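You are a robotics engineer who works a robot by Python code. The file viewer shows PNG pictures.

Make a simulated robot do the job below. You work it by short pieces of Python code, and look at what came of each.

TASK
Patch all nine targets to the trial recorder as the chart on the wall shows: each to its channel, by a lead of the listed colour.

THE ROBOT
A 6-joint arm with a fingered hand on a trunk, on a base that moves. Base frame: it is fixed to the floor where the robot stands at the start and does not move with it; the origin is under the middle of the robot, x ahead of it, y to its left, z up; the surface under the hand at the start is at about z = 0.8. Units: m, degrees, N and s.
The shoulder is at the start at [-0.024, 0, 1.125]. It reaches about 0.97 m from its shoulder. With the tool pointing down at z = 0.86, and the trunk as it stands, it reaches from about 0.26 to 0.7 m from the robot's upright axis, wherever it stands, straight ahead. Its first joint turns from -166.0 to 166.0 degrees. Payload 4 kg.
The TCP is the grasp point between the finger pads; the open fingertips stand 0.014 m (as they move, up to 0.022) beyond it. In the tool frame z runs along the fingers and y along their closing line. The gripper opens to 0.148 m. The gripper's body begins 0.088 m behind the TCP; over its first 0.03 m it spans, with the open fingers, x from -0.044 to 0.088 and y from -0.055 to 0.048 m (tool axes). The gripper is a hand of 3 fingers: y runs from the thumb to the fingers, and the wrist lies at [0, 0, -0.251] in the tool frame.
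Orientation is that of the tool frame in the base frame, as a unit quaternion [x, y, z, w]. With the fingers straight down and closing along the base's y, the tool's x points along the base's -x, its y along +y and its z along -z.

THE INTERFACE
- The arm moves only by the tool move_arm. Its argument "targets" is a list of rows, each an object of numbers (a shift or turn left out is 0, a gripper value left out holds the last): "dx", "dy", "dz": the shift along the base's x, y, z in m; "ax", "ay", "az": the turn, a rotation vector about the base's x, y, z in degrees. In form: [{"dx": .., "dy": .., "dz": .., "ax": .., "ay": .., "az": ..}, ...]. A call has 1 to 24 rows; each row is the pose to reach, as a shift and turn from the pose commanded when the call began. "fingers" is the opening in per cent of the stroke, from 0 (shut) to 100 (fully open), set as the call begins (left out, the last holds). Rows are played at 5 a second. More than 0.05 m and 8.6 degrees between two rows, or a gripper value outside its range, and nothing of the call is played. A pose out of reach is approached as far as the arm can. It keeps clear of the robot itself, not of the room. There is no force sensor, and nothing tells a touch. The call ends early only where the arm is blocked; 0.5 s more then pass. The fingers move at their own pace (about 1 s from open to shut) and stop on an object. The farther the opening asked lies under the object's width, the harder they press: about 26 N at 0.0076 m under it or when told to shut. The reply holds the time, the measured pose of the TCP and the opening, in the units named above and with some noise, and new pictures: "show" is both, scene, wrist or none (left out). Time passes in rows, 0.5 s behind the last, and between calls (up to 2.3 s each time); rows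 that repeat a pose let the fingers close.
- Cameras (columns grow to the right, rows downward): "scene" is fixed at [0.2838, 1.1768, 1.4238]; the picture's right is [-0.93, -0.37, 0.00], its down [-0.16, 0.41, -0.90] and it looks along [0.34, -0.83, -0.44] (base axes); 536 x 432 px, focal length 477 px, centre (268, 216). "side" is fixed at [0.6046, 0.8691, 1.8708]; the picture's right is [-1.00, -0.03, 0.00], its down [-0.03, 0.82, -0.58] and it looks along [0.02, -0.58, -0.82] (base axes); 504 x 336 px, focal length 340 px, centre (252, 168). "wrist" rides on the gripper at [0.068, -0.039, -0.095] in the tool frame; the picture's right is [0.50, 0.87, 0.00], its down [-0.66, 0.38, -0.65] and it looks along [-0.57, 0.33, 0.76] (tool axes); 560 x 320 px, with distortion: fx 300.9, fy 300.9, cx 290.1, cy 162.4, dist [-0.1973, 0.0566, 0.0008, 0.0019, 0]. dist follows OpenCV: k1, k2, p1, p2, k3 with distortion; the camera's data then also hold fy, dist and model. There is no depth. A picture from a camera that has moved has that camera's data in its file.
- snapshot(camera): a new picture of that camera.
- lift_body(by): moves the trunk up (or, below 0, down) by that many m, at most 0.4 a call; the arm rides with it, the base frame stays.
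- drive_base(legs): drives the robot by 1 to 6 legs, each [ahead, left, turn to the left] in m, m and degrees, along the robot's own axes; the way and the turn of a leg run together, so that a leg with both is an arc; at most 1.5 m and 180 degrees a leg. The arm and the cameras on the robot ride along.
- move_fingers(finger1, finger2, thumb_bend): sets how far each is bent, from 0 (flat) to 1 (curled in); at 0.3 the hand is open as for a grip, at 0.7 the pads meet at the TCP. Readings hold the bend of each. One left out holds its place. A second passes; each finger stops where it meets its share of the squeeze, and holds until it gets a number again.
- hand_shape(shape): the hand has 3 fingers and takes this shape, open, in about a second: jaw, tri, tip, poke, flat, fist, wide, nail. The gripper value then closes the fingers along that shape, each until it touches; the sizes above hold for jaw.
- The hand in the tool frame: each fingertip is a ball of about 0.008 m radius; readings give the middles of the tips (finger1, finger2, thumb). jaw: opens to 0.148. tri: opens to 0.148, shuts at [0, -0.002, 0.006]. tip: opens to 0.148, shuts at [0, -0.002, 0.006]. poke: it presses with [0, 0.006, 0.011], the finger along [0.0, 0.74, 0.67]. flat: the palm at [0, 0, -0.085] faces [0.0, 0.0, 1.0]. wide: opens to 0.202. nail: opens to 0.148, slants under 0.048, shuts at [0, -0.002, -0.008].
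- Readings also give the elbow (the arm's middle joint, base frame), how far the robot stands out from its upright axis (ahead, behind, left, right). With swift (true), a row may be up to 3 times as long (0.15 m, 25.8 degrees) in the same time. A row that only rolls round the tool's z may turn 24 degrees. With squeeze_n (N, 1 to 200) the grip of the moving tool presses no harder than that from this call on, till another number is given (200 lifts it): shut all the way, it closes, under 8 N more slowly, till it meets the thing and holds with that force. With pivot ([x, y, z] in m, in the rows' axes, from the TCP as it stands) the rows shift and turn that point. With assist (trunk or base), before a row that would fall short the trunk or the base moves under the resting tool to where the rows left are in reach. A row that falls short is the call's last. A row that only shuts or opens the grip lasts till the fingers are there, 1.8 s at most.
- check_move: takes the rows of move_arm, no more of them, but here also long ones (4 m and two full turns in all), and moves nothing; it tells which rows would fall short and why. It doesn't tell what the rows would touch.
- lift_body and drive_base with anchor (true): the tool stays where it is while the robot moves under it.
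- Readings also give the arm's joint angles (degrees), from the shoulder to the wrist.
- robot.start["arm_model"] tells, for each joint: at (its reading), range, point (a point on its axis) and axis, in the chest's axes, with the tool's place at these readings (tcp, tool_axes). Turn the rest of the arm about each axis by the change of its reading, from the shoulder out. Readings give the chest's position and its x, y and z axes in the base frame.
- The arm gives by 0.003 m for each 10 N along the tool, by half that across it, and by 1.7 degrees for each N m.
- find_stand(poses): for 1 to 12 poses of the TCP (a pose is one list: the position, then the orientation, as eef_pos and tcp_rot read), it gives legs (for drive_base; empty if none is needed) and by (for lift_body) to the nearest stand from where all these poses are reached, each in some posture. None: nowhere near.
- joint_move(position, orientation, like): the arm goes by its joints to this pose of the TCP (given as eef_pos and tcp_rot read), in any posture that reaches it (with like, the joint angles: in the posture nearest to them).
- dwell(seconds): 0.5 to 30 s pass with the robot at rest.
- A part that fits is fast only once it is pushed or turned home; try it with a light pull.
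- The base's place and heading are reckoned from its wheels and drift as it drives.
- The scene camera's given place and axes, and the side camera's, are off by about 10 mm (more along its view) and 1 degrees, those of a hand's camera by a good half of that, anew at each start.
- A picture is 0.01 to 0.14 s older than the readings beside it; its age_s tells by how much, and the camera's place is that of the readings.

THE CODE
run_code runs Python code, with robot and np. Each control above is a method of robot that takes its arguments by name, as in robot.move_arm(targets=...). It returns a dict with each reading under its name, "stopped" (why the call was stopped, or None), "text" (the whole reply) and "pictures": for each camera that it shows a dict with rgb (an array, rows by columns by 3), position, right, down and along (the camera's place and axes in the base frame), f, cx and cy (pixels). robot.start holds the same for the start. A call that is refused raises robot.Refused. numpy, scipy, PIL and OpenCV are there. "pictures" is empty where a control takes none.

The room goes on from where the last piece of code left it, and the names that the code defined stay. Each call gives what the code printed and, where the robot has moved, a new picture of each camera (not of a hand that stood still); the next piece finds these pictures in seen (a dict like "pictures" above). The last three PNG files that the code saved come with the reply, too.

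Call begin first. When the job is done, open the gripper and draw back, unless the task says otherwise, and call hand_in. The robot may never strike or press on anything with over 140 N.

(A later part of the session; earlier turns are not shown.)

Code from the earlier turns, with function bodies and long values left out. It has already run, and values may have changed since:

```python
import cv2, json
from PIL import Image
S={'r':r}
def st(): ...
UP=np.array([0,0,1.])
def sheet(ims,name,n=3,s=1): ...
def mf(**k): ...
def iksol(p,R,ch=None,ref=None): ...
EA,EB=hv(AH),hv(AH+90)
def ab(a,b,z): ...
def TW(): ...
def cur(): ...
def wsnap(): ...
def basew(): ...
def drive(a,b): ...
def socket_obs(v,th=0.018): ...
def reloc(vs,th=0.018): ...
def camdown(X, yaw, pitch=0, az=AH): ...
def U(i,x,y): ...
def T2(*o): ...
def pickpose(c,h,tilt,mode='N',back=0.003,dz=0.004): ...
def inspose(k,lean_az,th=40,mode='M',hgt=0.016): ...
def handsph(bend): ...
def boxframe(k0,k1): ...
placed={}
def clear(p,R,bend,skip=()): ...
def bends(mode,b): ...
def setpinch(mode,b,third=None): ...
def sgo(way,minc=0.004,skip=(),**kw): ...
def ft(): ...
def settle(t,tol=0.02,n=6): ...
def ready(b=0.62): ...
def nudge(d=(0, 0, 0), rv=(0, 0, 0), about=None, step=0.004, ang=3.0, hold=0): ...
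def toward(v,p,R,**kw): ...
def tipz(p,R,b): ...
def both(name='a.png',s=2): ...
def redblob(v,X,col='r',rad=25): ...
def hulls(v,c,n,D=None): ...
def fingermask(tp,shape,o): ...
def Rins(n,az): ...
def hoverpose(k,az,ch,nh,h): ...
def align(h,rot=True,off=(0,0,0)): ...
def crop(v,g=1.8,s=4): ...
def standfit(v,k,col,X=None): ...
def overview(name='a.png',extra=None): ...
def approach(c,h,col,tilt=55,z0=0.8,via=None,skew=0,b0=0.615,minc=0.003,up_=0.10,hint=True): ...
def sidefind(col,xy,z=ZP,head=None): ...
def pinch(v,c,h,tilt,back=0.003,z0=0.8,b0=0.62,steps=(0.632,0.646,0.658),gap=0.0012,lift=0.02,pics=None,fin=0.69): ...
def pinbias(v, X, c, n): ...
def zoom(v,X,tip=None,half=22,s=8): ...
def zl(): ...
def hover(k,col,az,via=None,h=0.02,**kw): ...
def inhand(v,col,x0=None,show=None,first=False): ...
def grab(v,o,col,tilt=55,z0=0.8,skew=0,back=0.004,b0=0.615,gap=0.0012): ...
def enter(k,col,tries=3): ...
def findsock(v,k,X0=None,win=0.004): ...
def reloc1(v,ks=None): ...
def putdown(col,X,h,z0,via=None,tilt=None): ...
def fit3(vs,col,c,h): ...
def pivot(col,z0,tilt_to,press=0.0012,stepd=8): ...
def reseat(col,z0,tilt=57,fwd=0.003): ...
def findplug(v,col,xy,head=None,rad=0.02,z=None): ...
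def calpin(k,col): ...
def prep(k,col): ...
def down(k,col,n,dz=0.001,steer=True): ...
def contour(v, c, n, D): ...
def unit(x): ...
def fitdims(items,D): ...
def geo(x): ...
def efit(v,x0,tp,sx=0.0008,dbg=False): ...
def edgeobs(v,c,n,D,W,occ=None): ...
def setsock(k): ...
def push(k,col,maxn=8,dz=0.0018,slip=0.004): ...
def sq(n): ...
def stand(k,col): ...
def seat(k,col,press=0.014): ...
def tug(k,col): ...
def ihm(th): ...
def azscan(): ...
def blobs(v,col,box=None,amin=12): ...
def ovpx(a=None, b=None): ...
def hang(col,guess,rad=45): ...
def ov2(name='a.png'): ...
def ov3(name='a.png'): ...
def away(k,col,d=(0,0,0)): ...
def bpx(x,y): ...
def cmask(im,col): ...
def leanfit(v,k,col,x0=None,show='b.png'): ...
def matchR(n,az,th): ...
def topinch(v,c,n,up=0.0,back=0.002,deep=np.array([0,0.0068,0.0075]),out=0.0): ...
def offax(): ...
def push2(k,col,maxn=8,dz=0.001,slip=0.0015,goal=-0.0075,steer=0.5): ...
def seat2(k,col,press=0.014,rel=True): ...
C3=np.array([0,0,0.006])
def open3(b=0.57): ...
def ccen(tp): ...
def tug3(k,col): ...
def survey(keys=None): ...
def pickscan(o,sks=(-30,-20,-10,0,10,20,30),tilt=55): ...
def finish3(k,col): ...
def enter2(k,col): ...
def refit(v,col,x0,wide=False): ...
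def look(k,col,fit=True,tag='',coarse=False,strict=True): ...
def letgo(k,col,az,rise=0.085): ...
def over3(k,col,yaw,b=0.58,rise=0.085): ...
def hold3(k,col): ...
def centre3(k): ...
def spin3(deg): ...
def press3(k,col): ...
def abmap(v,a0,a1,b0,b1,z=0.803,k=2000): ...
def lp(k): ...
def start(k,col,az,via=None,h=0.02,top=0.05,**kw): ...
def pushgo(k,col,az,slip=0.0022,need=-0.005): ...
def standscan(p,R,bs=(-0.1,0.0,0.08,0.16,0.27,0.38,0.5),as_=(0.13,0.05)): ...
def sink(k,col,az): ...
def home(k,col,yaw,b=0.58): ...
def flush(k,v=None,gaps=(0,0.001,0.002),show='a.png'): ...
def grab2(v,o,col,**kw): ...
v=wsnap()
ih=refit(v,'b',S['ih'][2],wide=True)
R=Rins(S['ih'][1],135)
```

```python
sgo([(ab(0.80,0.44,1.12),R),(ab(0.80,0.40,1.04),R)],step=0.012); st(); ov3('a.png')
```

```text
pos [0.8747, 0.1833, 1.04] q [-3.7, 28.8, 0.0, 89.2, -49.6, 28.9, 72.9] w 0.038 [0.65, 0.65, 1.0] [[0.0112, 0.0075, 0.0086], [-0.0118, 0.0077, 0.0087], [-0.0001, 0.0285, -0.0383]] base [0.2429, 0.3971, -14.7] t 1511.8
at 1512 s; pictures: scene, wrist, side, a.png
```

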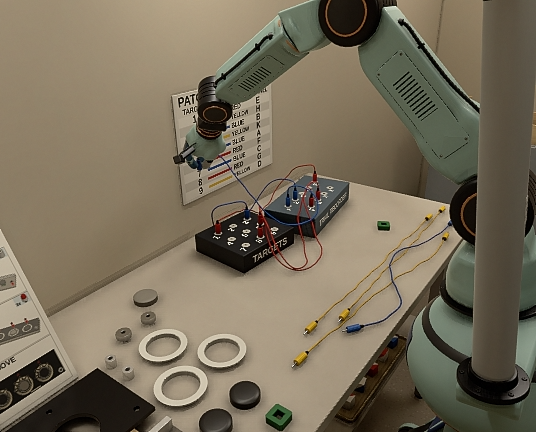

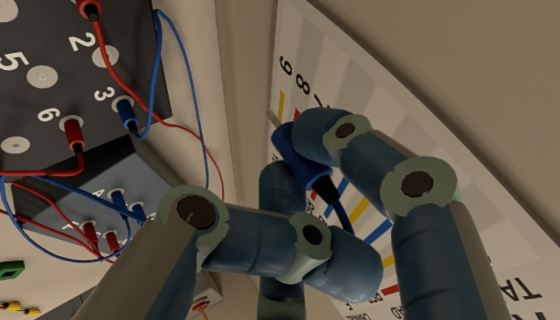

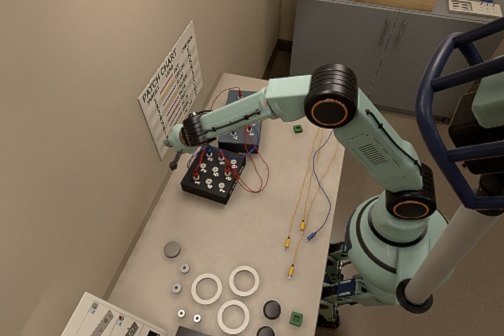

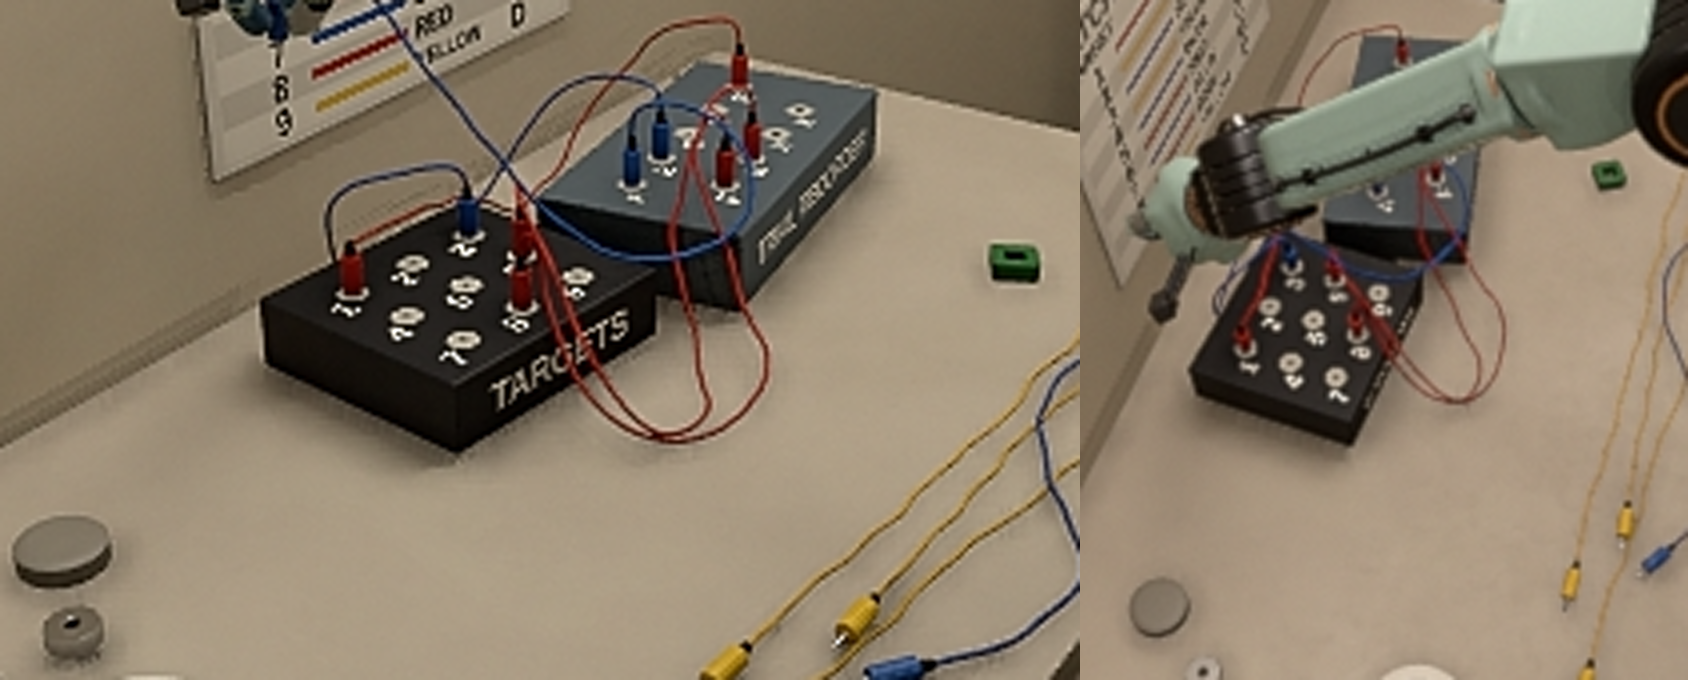

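```python
for az in (45,75,100,110,120,135,150):
    p,R=hoverpose('5',az,*S['ih'][:2],-0.009); q,g=iksol(p,R)
    print(az,g,q.round(0),clear(p,R,S['r']['bend']))
p,R=hoverpose('5',120,*S['ih'][:2],0.02)
sgo([(ab(0.78,0.33,1.03),R),(p+UP*0.11+EA*0.01,R),(p+UP*0.045,R)],step=0.012); st(); ov3('a.png')
v=wsnap(); Image.fromarray(cv2.resize(v['rgb'],None,fx=2,fy=2)).save('b.png')
```

```text
45 True [ -4.  64.  47. -32.  87. 134.] {'wall': 0.0249, 'tbox': 0.0162, '1': 0.0072, '8': 0.017}
75 True [ -7.  50.  79. -48.  61. 128.] {'tbox': 0.0162, '8': 0.0052}
100 True [ -6.  42.  98. -69.  41. 129.] {'tbox': 0.0162, '1': 0.024, '8': 0.0024}
110 True [ -5.  39. 104. -81.  35. 132.] {'tbox': 0.0162, '8': 0.0067}
120 True [ -3.  37. 109. -96.  29. 137.] {'tbox': 0.0162, '8': 0.0125}
135 True [   2.   35.  115. -127.   22.  152.] {'tbox': 0.0162, '6': 0.0219, '8': 0.0069}
150 False [   7.   34.  118. -167.   19.  174.] {'tbox': 0.0162, '6': 0.016, '8': -0.0037}
pos [0.7625, 0.1661, 0.9506] q [-2.5, 27.9, 0.0, 110.1, -81.2, 28.9, 120.3] w 0.038 [0.65, 0.65, 1.0] [[0.0112, 0.0075, 0.0086], [-0.0118, 0.0077, 0.0087], [-0.0002, 0.028, -0.0376]] base [0.2429, 0.3971, -14.7] t 1516.3
at 1516 s; pictures: scene, wrist, side, a.png, b.png
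```

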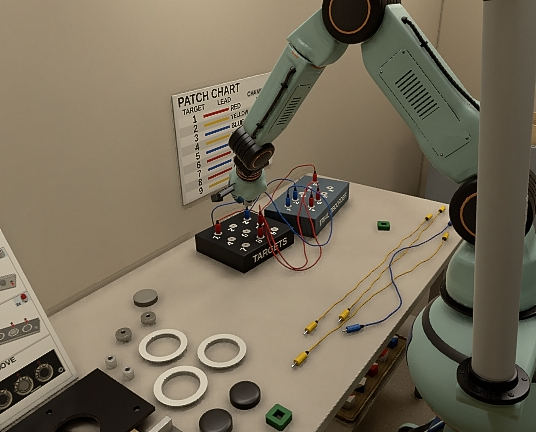

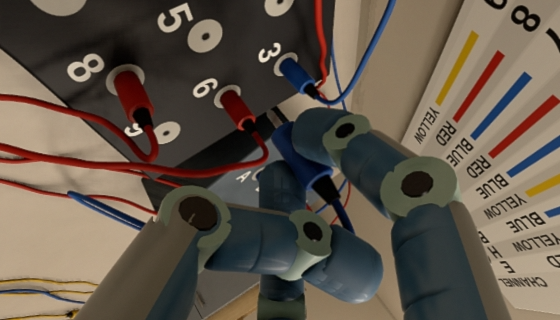

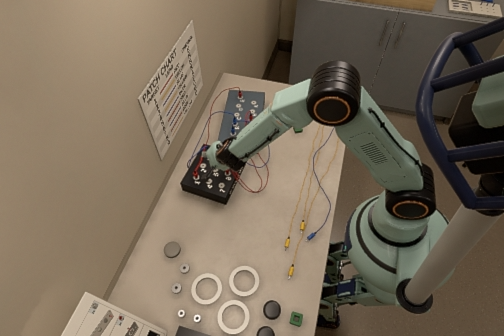

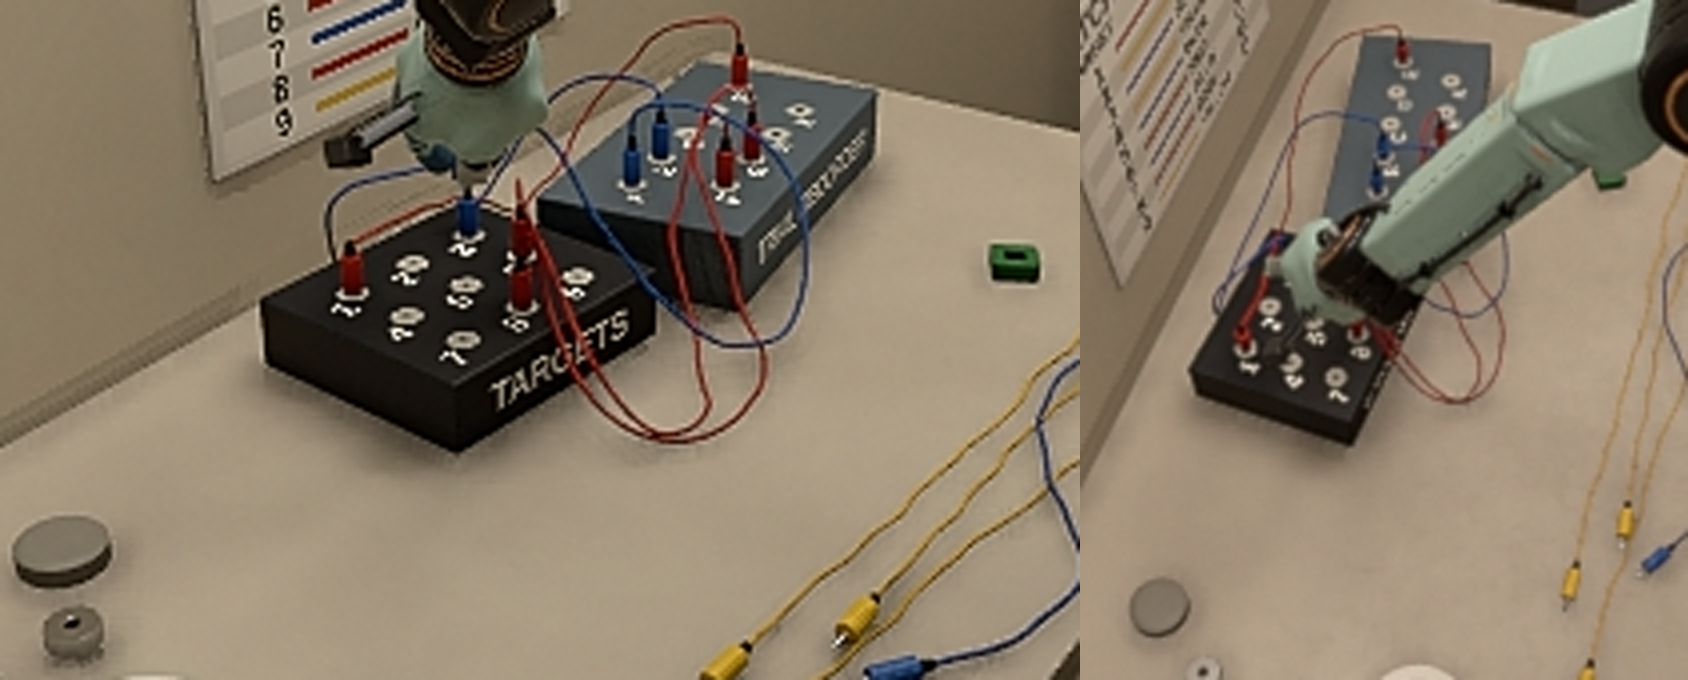

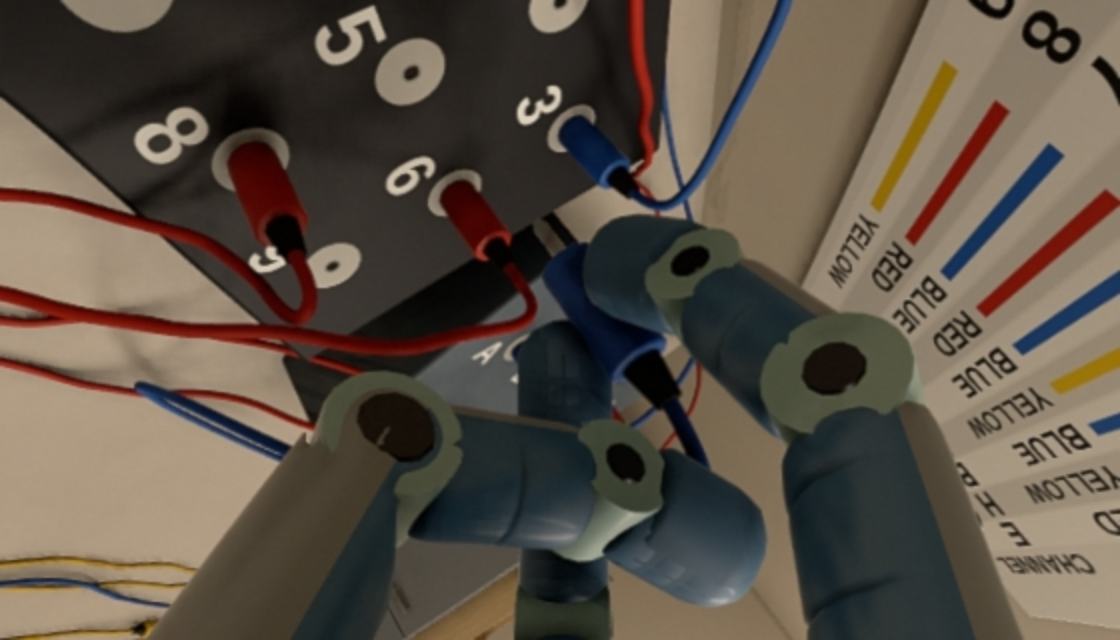

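```python
start('5','b',120,h=0.02,top=0)
enter2('5','b')
```

```text
insert clearance {'tbox': 0.0162, '8': 0.0125}
pos [0.7595, 0.1668, 0.9054] q [-2.7, 33.2, 0.0, 110.2, -90.1, 28.8, 130.5] w 0.038 [0.65, 0.65, 1.0] [[0.0112, 0.0075, 0.0086], [-0.0118, 0.0077, 0.0087], [-0.0002, 0.028, -0.0376]] base [0.2429, 0.3971, -14.7] t 1517.6
reloc 3 [-0.2  0.6  0. ]
hover far 1.6 side -2.2 h 19.0 | tilt [ 0.1 -2.5] ih [ 1.3  9.2 13.2] [37.5 -1. ] 40 / 41 disc 72
(np.float64(4.0), np.float64(2.6), np.float64(23.0))
13mm far 0.5 side 1.4 h 12.2 | tilt [ 1.2 -0.8] ih [ 1.2  9.5 13.8] [38.4  0.9] 42 / 42 disc 72
8mm far -0.6 side 1.1 h 8.7 | tilt [ 0.3 -2. ] ih [ 1.5  9.3 13.3] [36.9 -0.2] 42 / 42 disc 72
3mm far 0.7 side -0.8 h 2.3 | tilt [0.7 0.7] ih [ 1.1  9.6 14. ] [39.   1.5] 42 / 42 disc 68
down far -0.2 side -0.2 h 0.8 | tilt [0.5 0.8] ih [ 1.   9.6 14.1] [39.1  1.4] 41 / 42 disc 69
down far 0.0 side -0.6 h 0.1 | tilt [0.6 0.5] ih [ 1.1  9.6 13.9] [38.8  1.3] 39 / 39 disc 69
down far 0.5 side -0.5 h -1.4 | tilt [0.7 0.7] ih [ 1.1  9.6 14. ] [38.9  1.5] 41 / 41 disc 68
down far 0.3 side -0.6 h -1.5 | tilt [ 2.  -0.1] ih [ 1.3  9.7 13.6] [37.6  2.3] 41 / 41 disc 69
(np.float64(4.6), np.float64(2.7), np.float64(23.0))
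at 1522 s; pictures: scene, wrist, side, b.png, a.png
```

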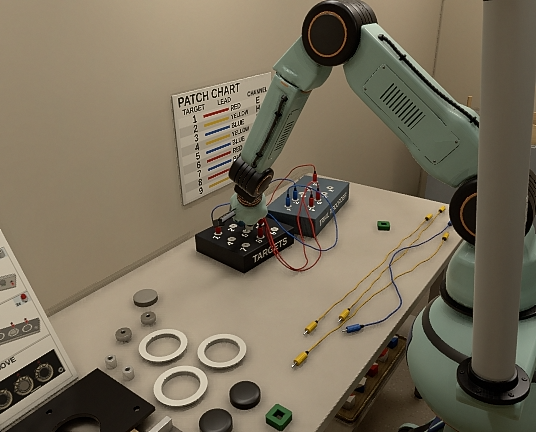

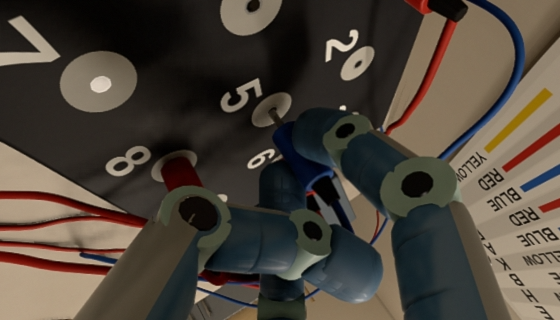

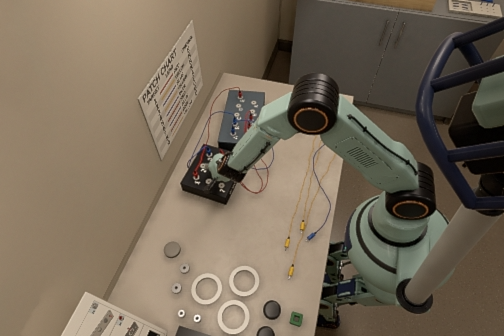

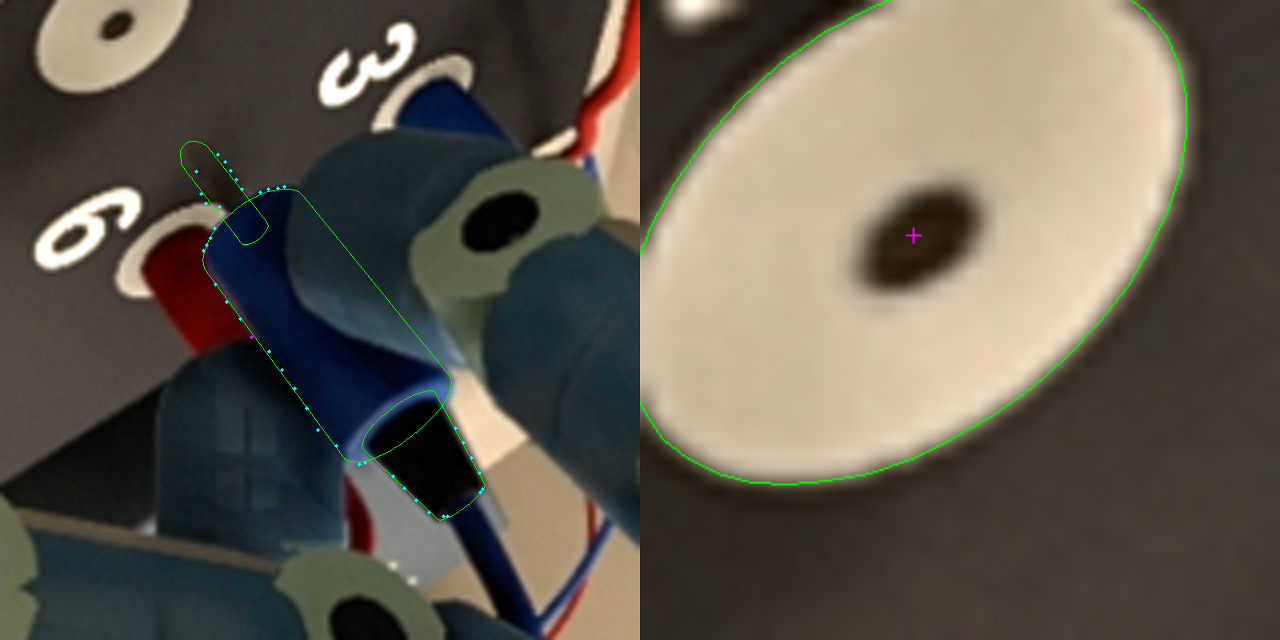

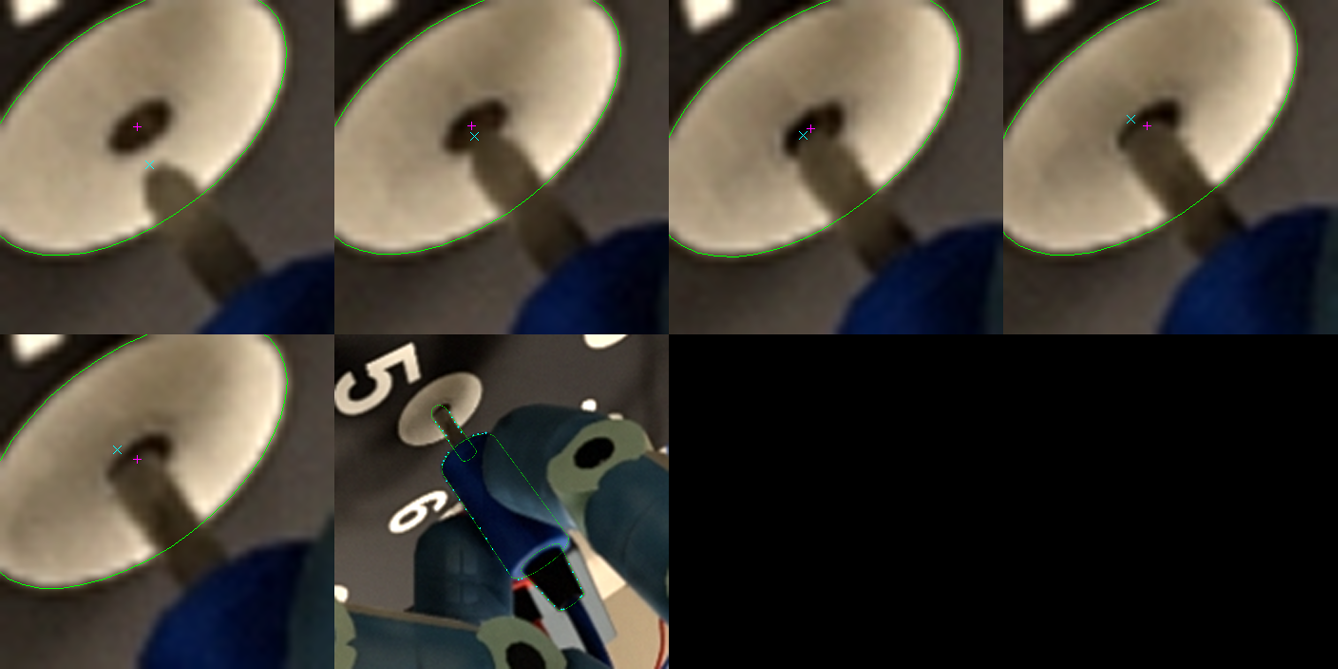

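```python
e=S['L']['e']; nudge(np.cross(UP,e)*0.0007,step=0.002); look('5','b',tag='side'); ims=[zl()]
ims+=down('5','b',2); sheet(ims+[cv2.resize(S['dbg'],(352,352))],'a.png',4,1.0); print(offax())
```

```text
side far 0.3 side 0.6 h -1.6 | tilt [0.7 0.5] ih [ 1.2  9.6 13.8] [38.8  1.4] 40 / 40 disc 69
down far 0.9 side 0.0 h -3.0 | tilt [ 0.3 -0.1] ih [ 1.3  9.6 13.6] [38.4  0.7] 41 / 41 disc 69
down far 0.3 side 0.1 h -3.4 | tilt [0.6 1.1] ih [ 1.3  9.8 13.5] [39.4  1.6] 42 / 42 disc 69
(np.float64(4.8), np.float64(2.4), np.float64(23.0))
at 1524 s; pictures: scene, wrist, side, a.png
```

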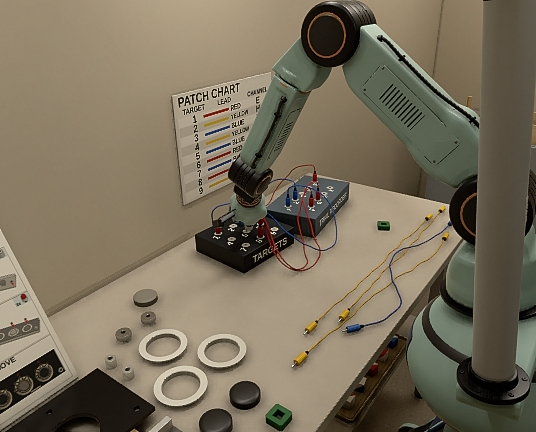

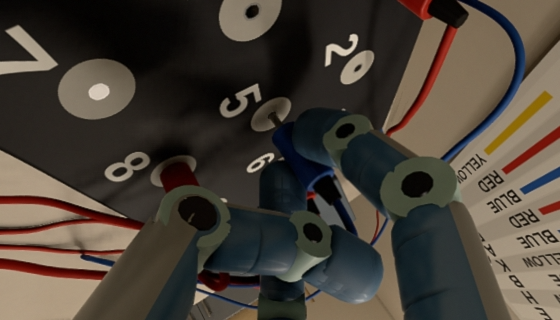

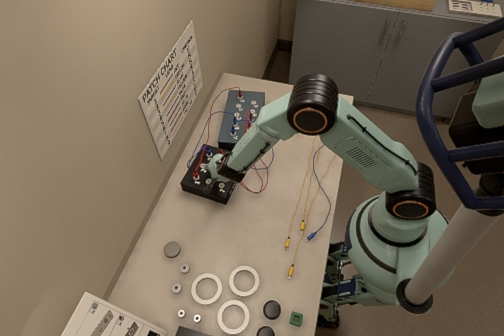

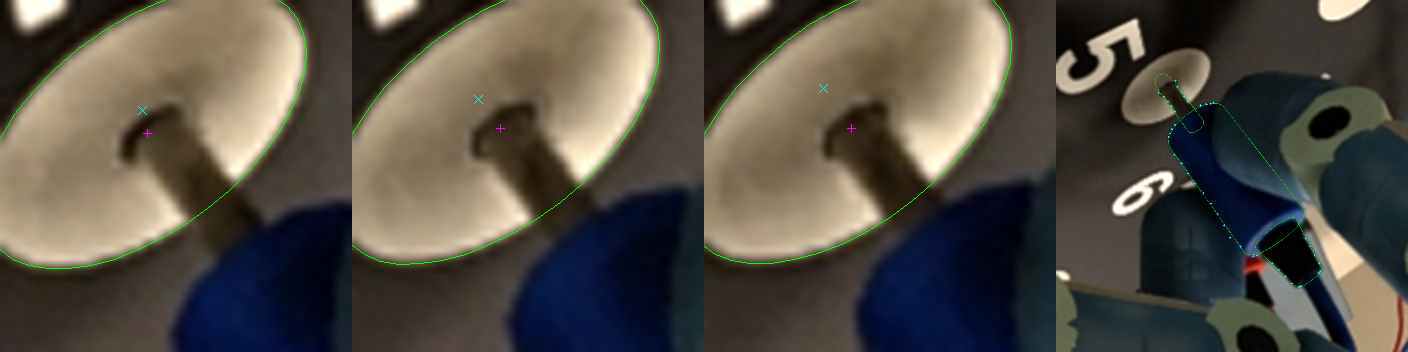

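```python
sink('5','b',120)
```

```text
push far 0.0 side 0.1 h -3.6 | tilt [0.6 0.8] ih [ 1.2 10.  13.5] [39.1  1.5] 40 / 41 disc 69
    hand down -0.1 of 1.0; off/along/sep 4.9 2.3 23.0
push far 0.3 side 0.1 h -4.3 | tilt [-0.1  0.7] ih [ 1.4 10.  13.1] [39.4  0.8] 38 / 40 disc 66
    hand down 1.3 of 2.0; off/along/sep 4.0 2.0 24.4
push far -0.1 side 0.1 h -4.6 | tilt [-0.  -0.2] ih [ 1.5 10.2 12.9] [38.6  0.5] 36 / 40 disc 67
    hand down 2.4 of 3.0; off/along/sep 4.0 1.7 24.4
push far 0.1 side 0.1 h -4.7 | tilt [-0.1 -1.6] ih [ 1.7 10.2 12.5] [37.5 -0.3] 37 / 42 disc 67
    hand down 2.9 of 4.0; off/along/sep 3.7 1.5 24.4
push far -1.4 side 0.1 h -6.4 | tilt [-0.2  5. ] ih [ 1.4 10.2 13.3] [43.1  2.9] 33 / 38 disc 59
    hand down 3.4 of 5.0; off/along/sep 4.3 1.7 24.4
lean 10.6 toward az -102 depth 6.7
at 1533 s; pictures: scene, wrist, side, a.png, b.png, c.png
```

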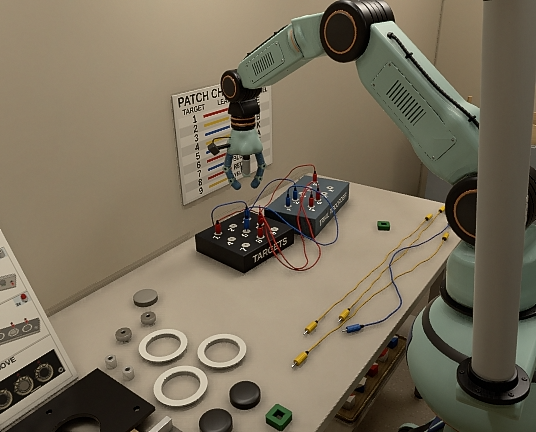

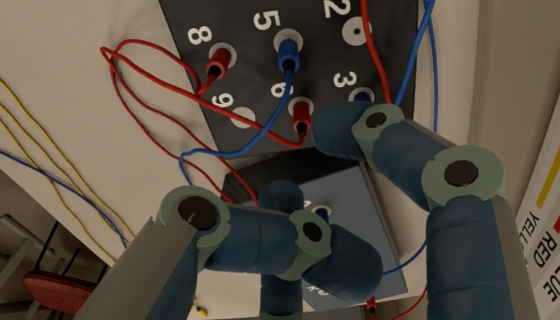

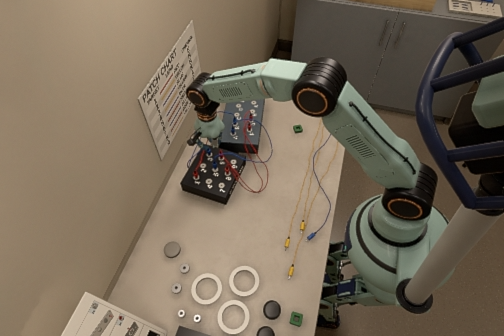

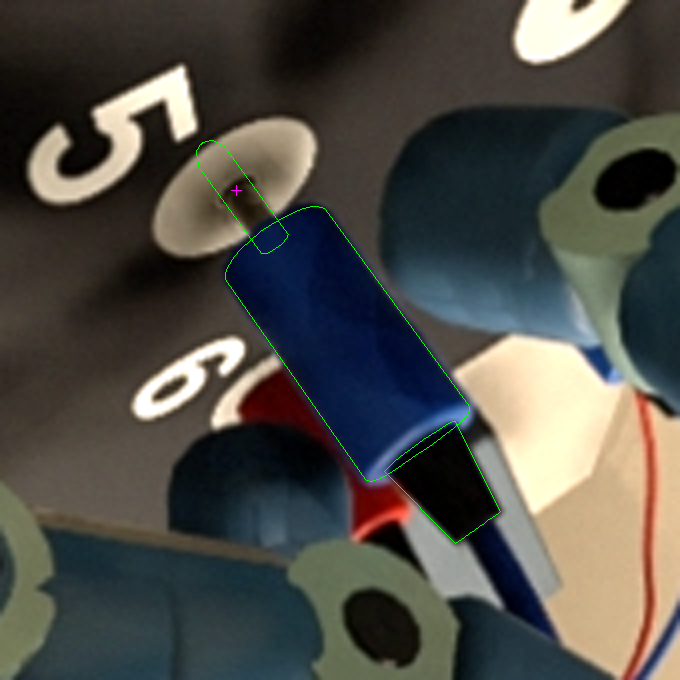

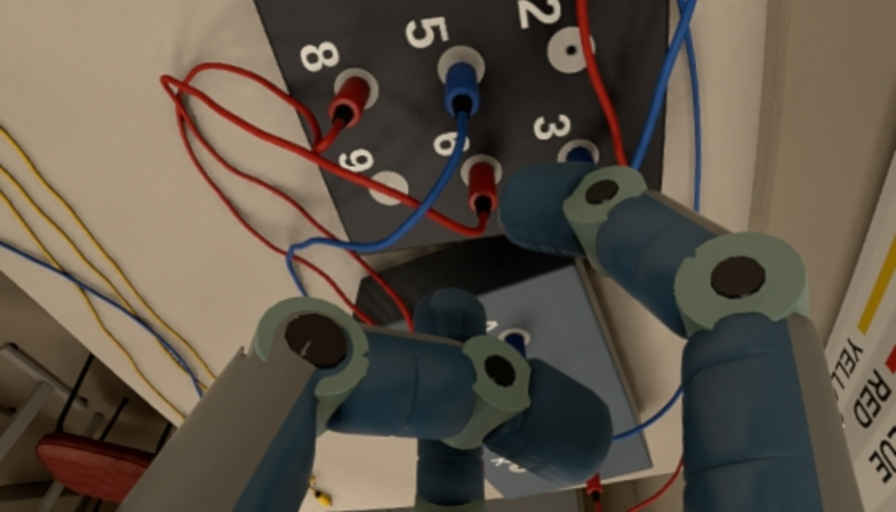

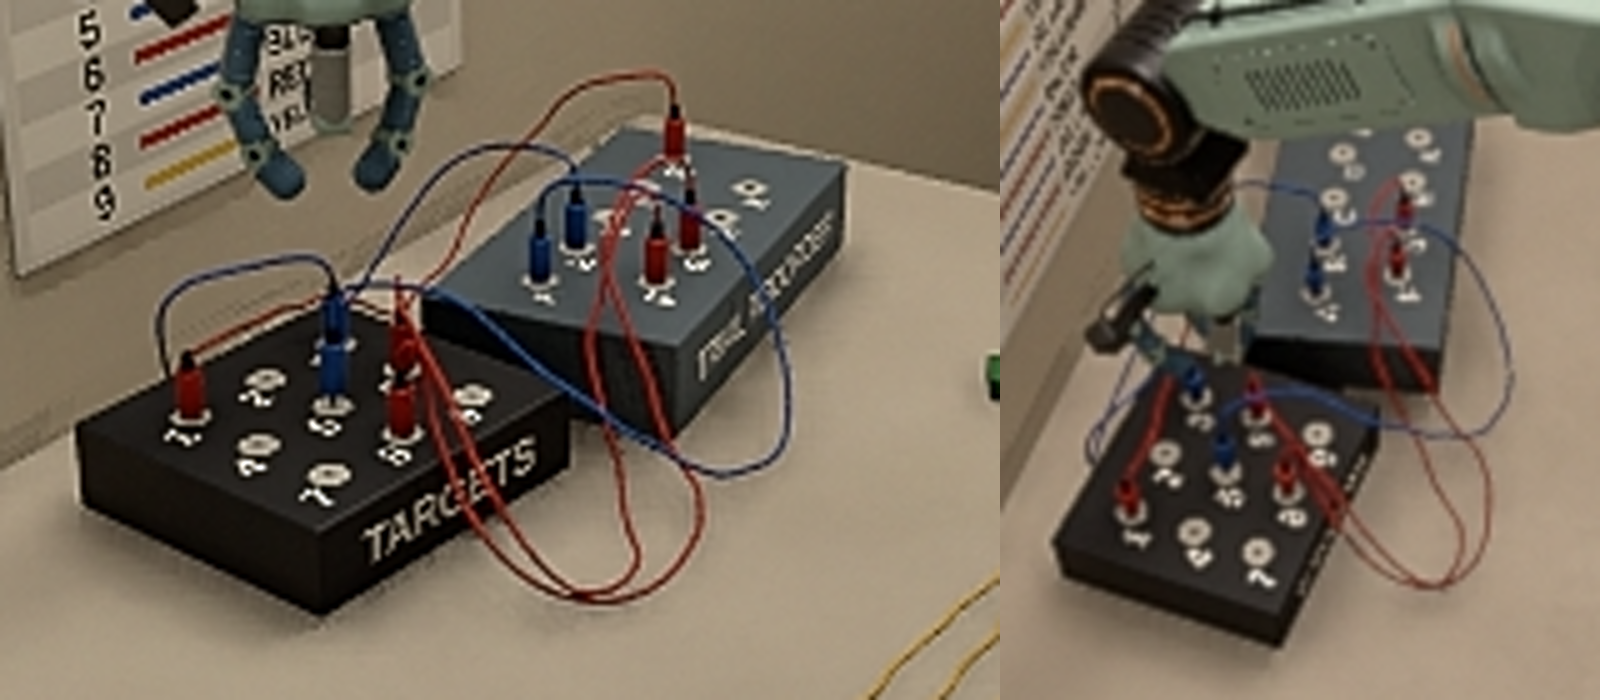

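```python
def finish3(k,col):
    lim=0.0027 if col=='b' else 0.0022
    g,he=press3(k,col)
    if g<lim and he<0.0355:
        g=tug3(k,col); flush(k)
        if g<lim:
            placed[k]=col; nudge(UP*0.06,step=0.008); nudge(UP*0.07,step=0.015); ov3('c.png'); print('placed',placed)
over3('5','b',68,0.60)
```

```text
{'3': 0.0216, '8': 0.0099}
reloc 4 [ 0.1 -0.2  0. ]
lean 4.1 toward az -99 depth 5.5
at 1543 s; pictures: scene, wrist, side, b.png, c.png
```

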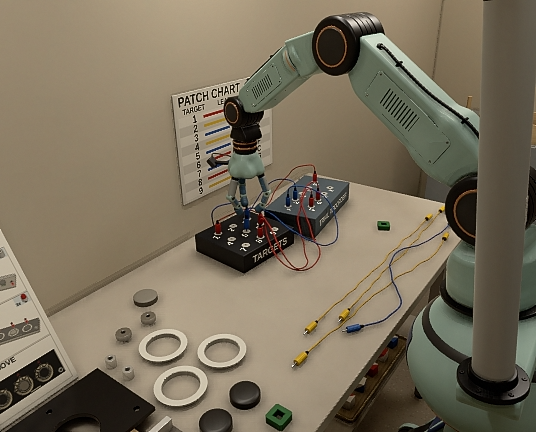

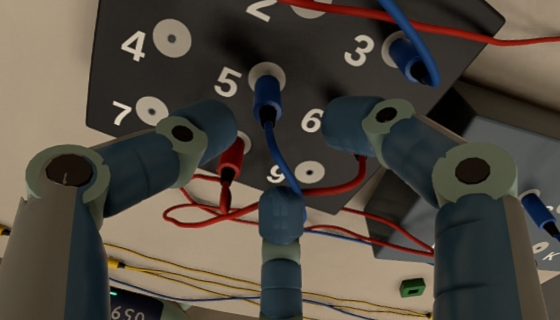

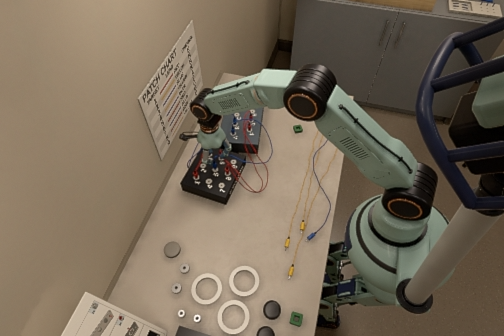

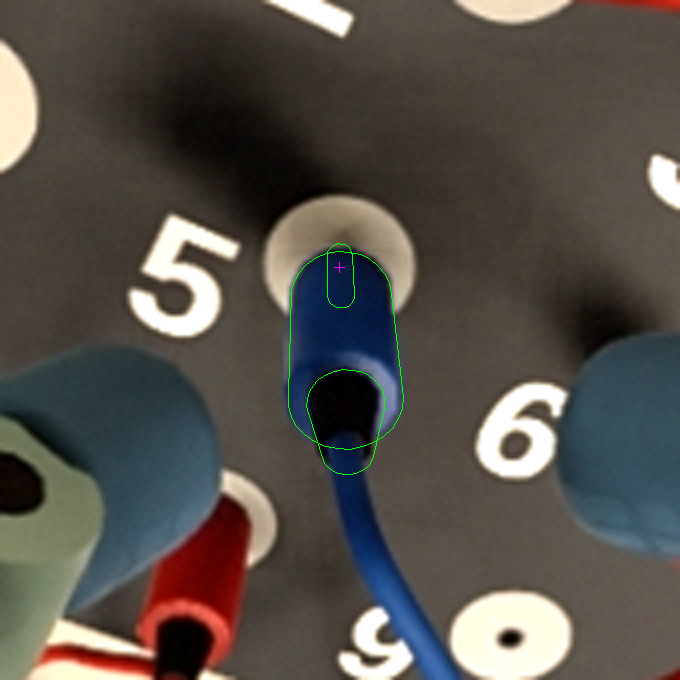

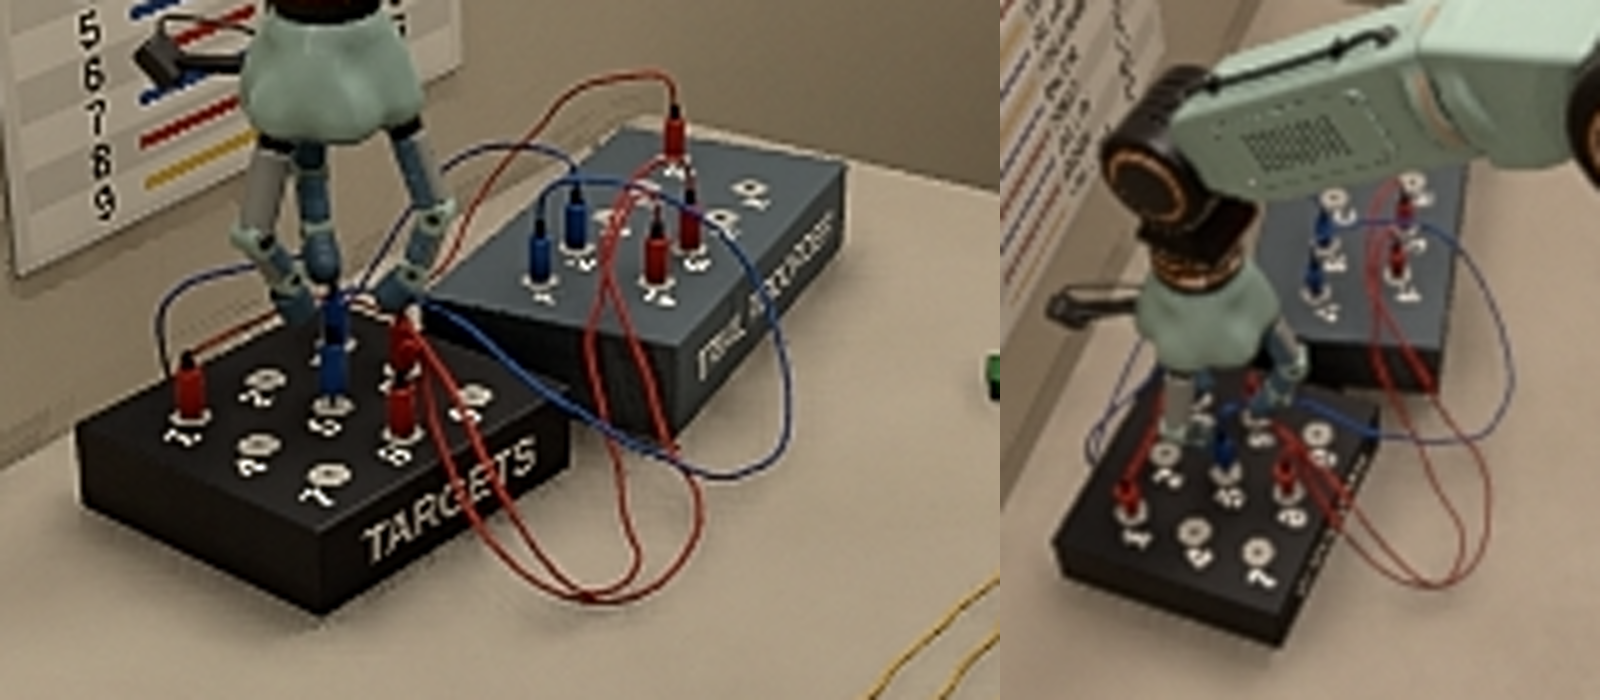

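```python
p,R=cur(); nudge([0,0,0],[0,0,-25],p+R@C3); mf(finger1=0.62,finger2=0.62,thumb_bend=0.62)
v=wsnap(); setsock('5'); S['lf']=(v,)+leanfit(v,'5','b',S['lf'][3])
hold3('5','b'); v=wsnap(); Image.fromarray(cv2.resize(v['rgb'][20:280,130:450],None,fx=3,fy=3)).save('a.png')
```

```text
lean 3.8 toward az -105 depth 5.4
[0.68, 0.68, 0.7] [[0.0087, 0.0051, 0.0074], [-0.0088, 0.0044, 0.008], [0.0001, -0.0075, 0.0067]]
hold at [-1.1 -3.9 44.8]
at 1555 s; pictures: scene, wrist, side, b.png, a.png
```

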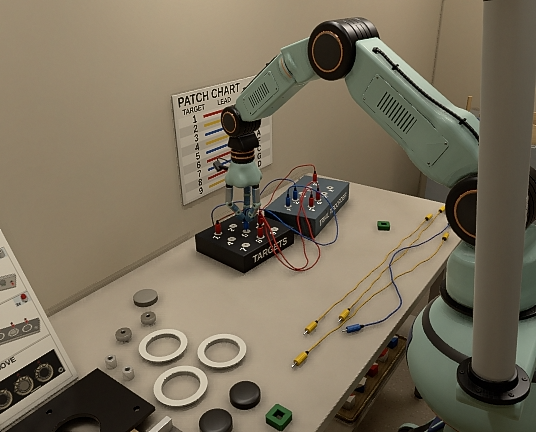

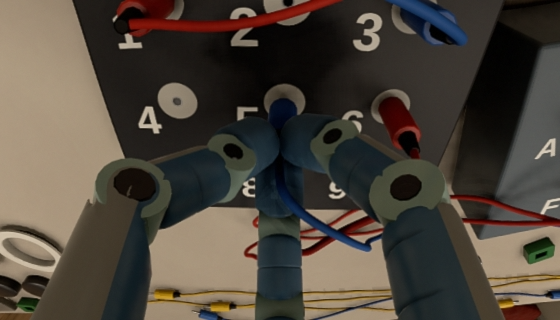

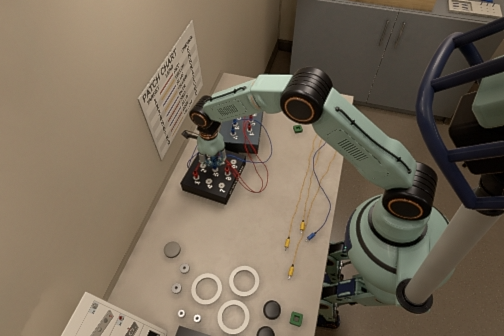

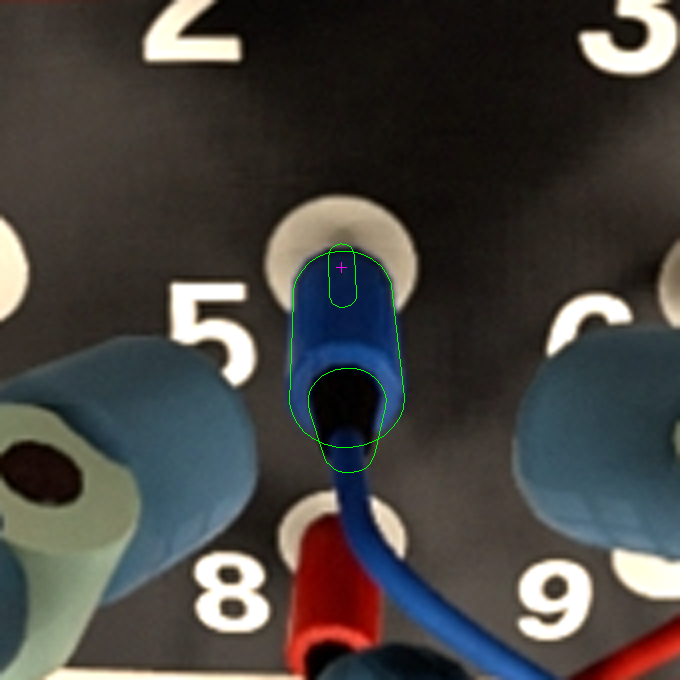

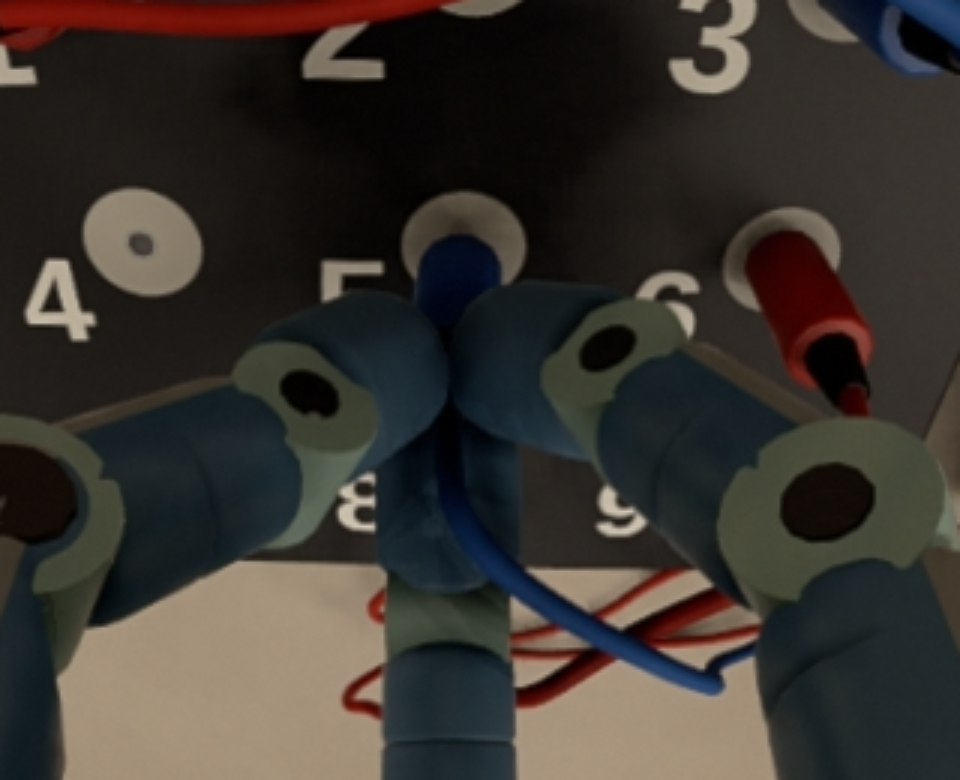

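```python
finish3('5','b')
```

```text
moved [0.3, 2.6, 4.0, 6.9, 8.9, 10.0] tips end at 34.8
[0.69, 0.69, 0.7] [[0.0088, 0.0046, 0.0067], [-0.008, 0.0038, 0.006], [-0.0007, -0.0098, 0.0056]]
gap 0.0025
[0.66, 0.64, 0.65] [[0.0138, 0.0076, 0.0062], [-0.017, 0.0091, 0.005], [0.0006, -0.0163, 0.0054]]
[0.67, 0.66, 0.66] [[0.0124, 0.0062, 0.0049], [-0.0143, 0.0077, 0.0052], [-0.0002, -0.014, 0.0061]]
gap after pull 0.00275
at 1575 s; pictures: scene, wrist, side, b.png, a.png
```

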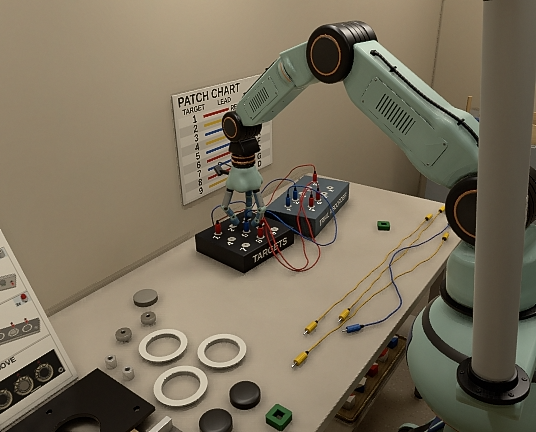

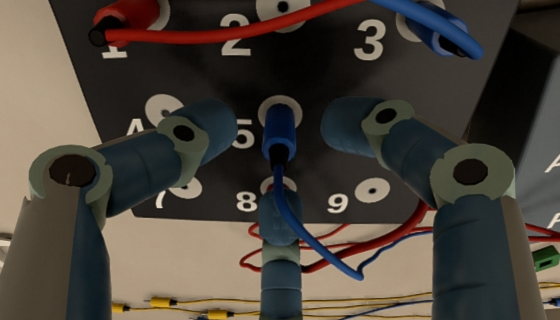

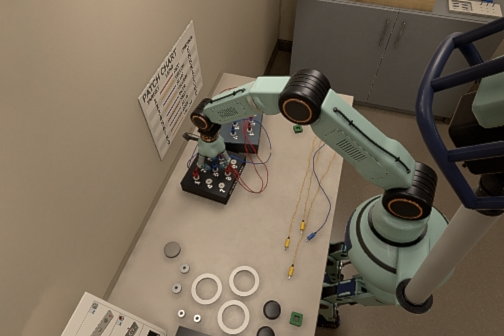

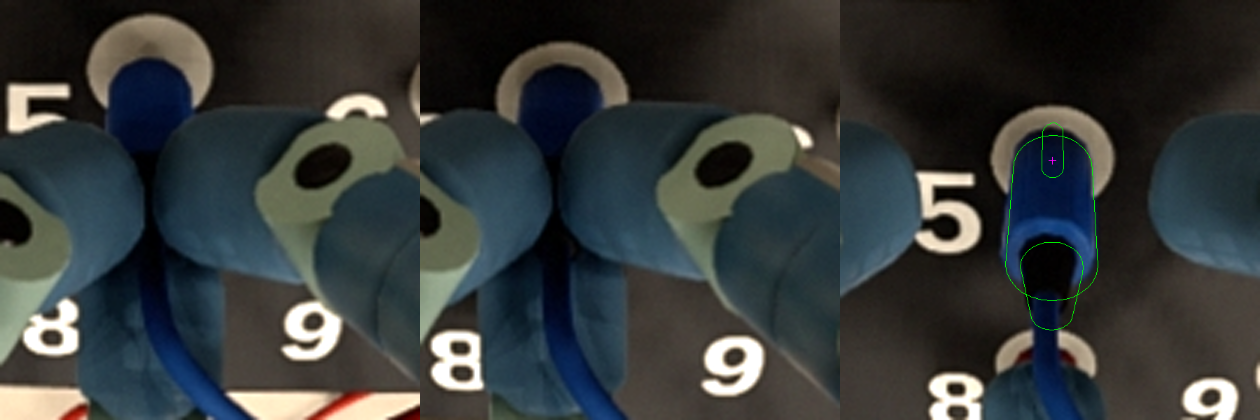

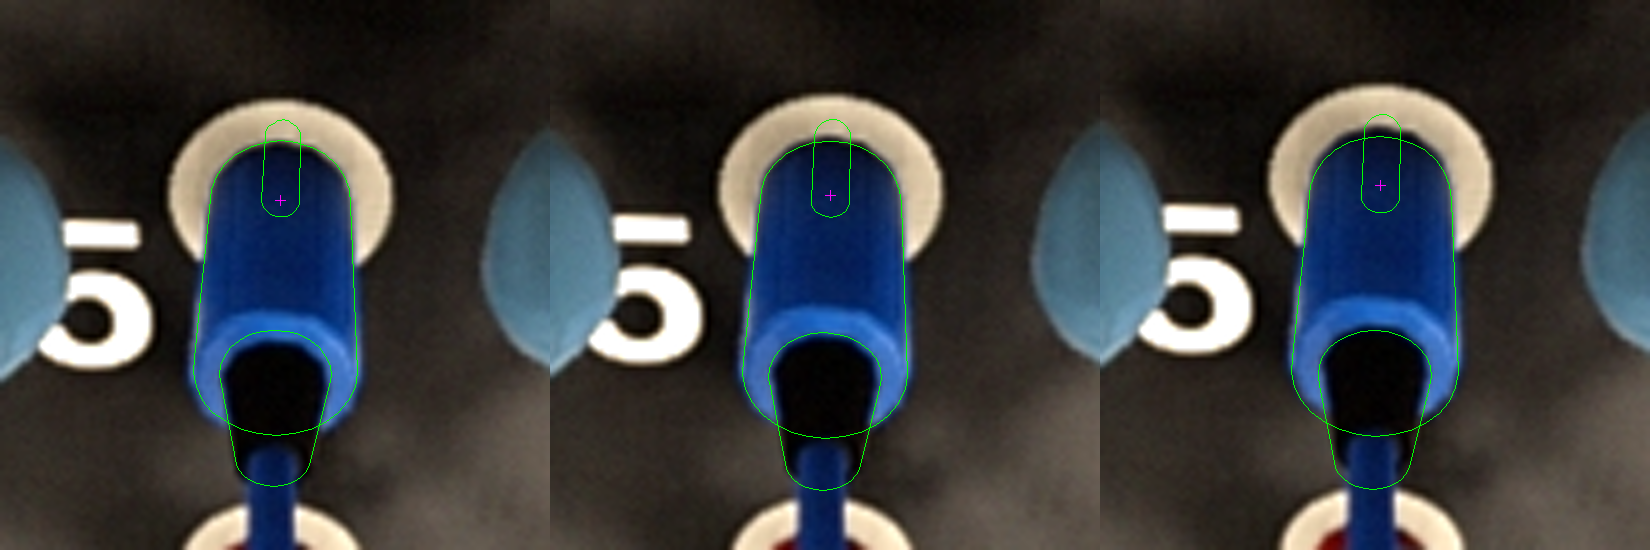

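```python
def repress(k,col,lag=0.0095):
    X=S['seatX']; p,R=wsnap()['tool']; nudge(X+UP*0.0365-(p+R@C3),step=0.004); sq(8)
    for b in (0.62,0.65,0.67,0.70): mf(finger1=b,finger2=b,thumb_bend=b)
    ft(); sq(20); v=wsnap(); z0=v['tool'][0][2]; p,R=v['tool']; h0=(p+R@C3-X)[2]; lg=[]
    for i in range(6):
        nudge(-UP*0.003,step=0.0015); v=wsnap(); d=z0-v['tool'][0][2]; lg.append(round(float(d)*1000,1))
        if (i+1)*0.003-d>lag: break
    print('moved',lg,'tips from %.1f to %.1f'%(h0*1000,(h0-d)*1000)); ft()
    nudge(UP*0.011,step=0.003); mf(finger1=0.65,finger2=0.65,thumb_bend=0.65); mf(finger1=0.60,finger2=0.60,thumb_bend=0.60); sq(13)
    v,g,X,im=stand(k,col); print('gap',g); flush(k,v)
repress('5','b')
```

```text
[0.69, 0.68, 0.7] [[0.0068, 0.0047, 0.0067], [-0.0097, 0.0044, 0.0069], [-0.0002, -0.008, 0.0056]]
moved [2.6, 2.4, 2.9, 2.9, 4.9] tips from 37.7 to 32.8
[0.7, 0.69, 0.69] [[0.0083, 0.0042, 0.0059], [-0.0099, 0.0045, 0.0061], [-0.0004, -0.0085, 0.0059]]
gap 0.0025
at 1588 s; pictures: scene, wrist, side, a.png
```

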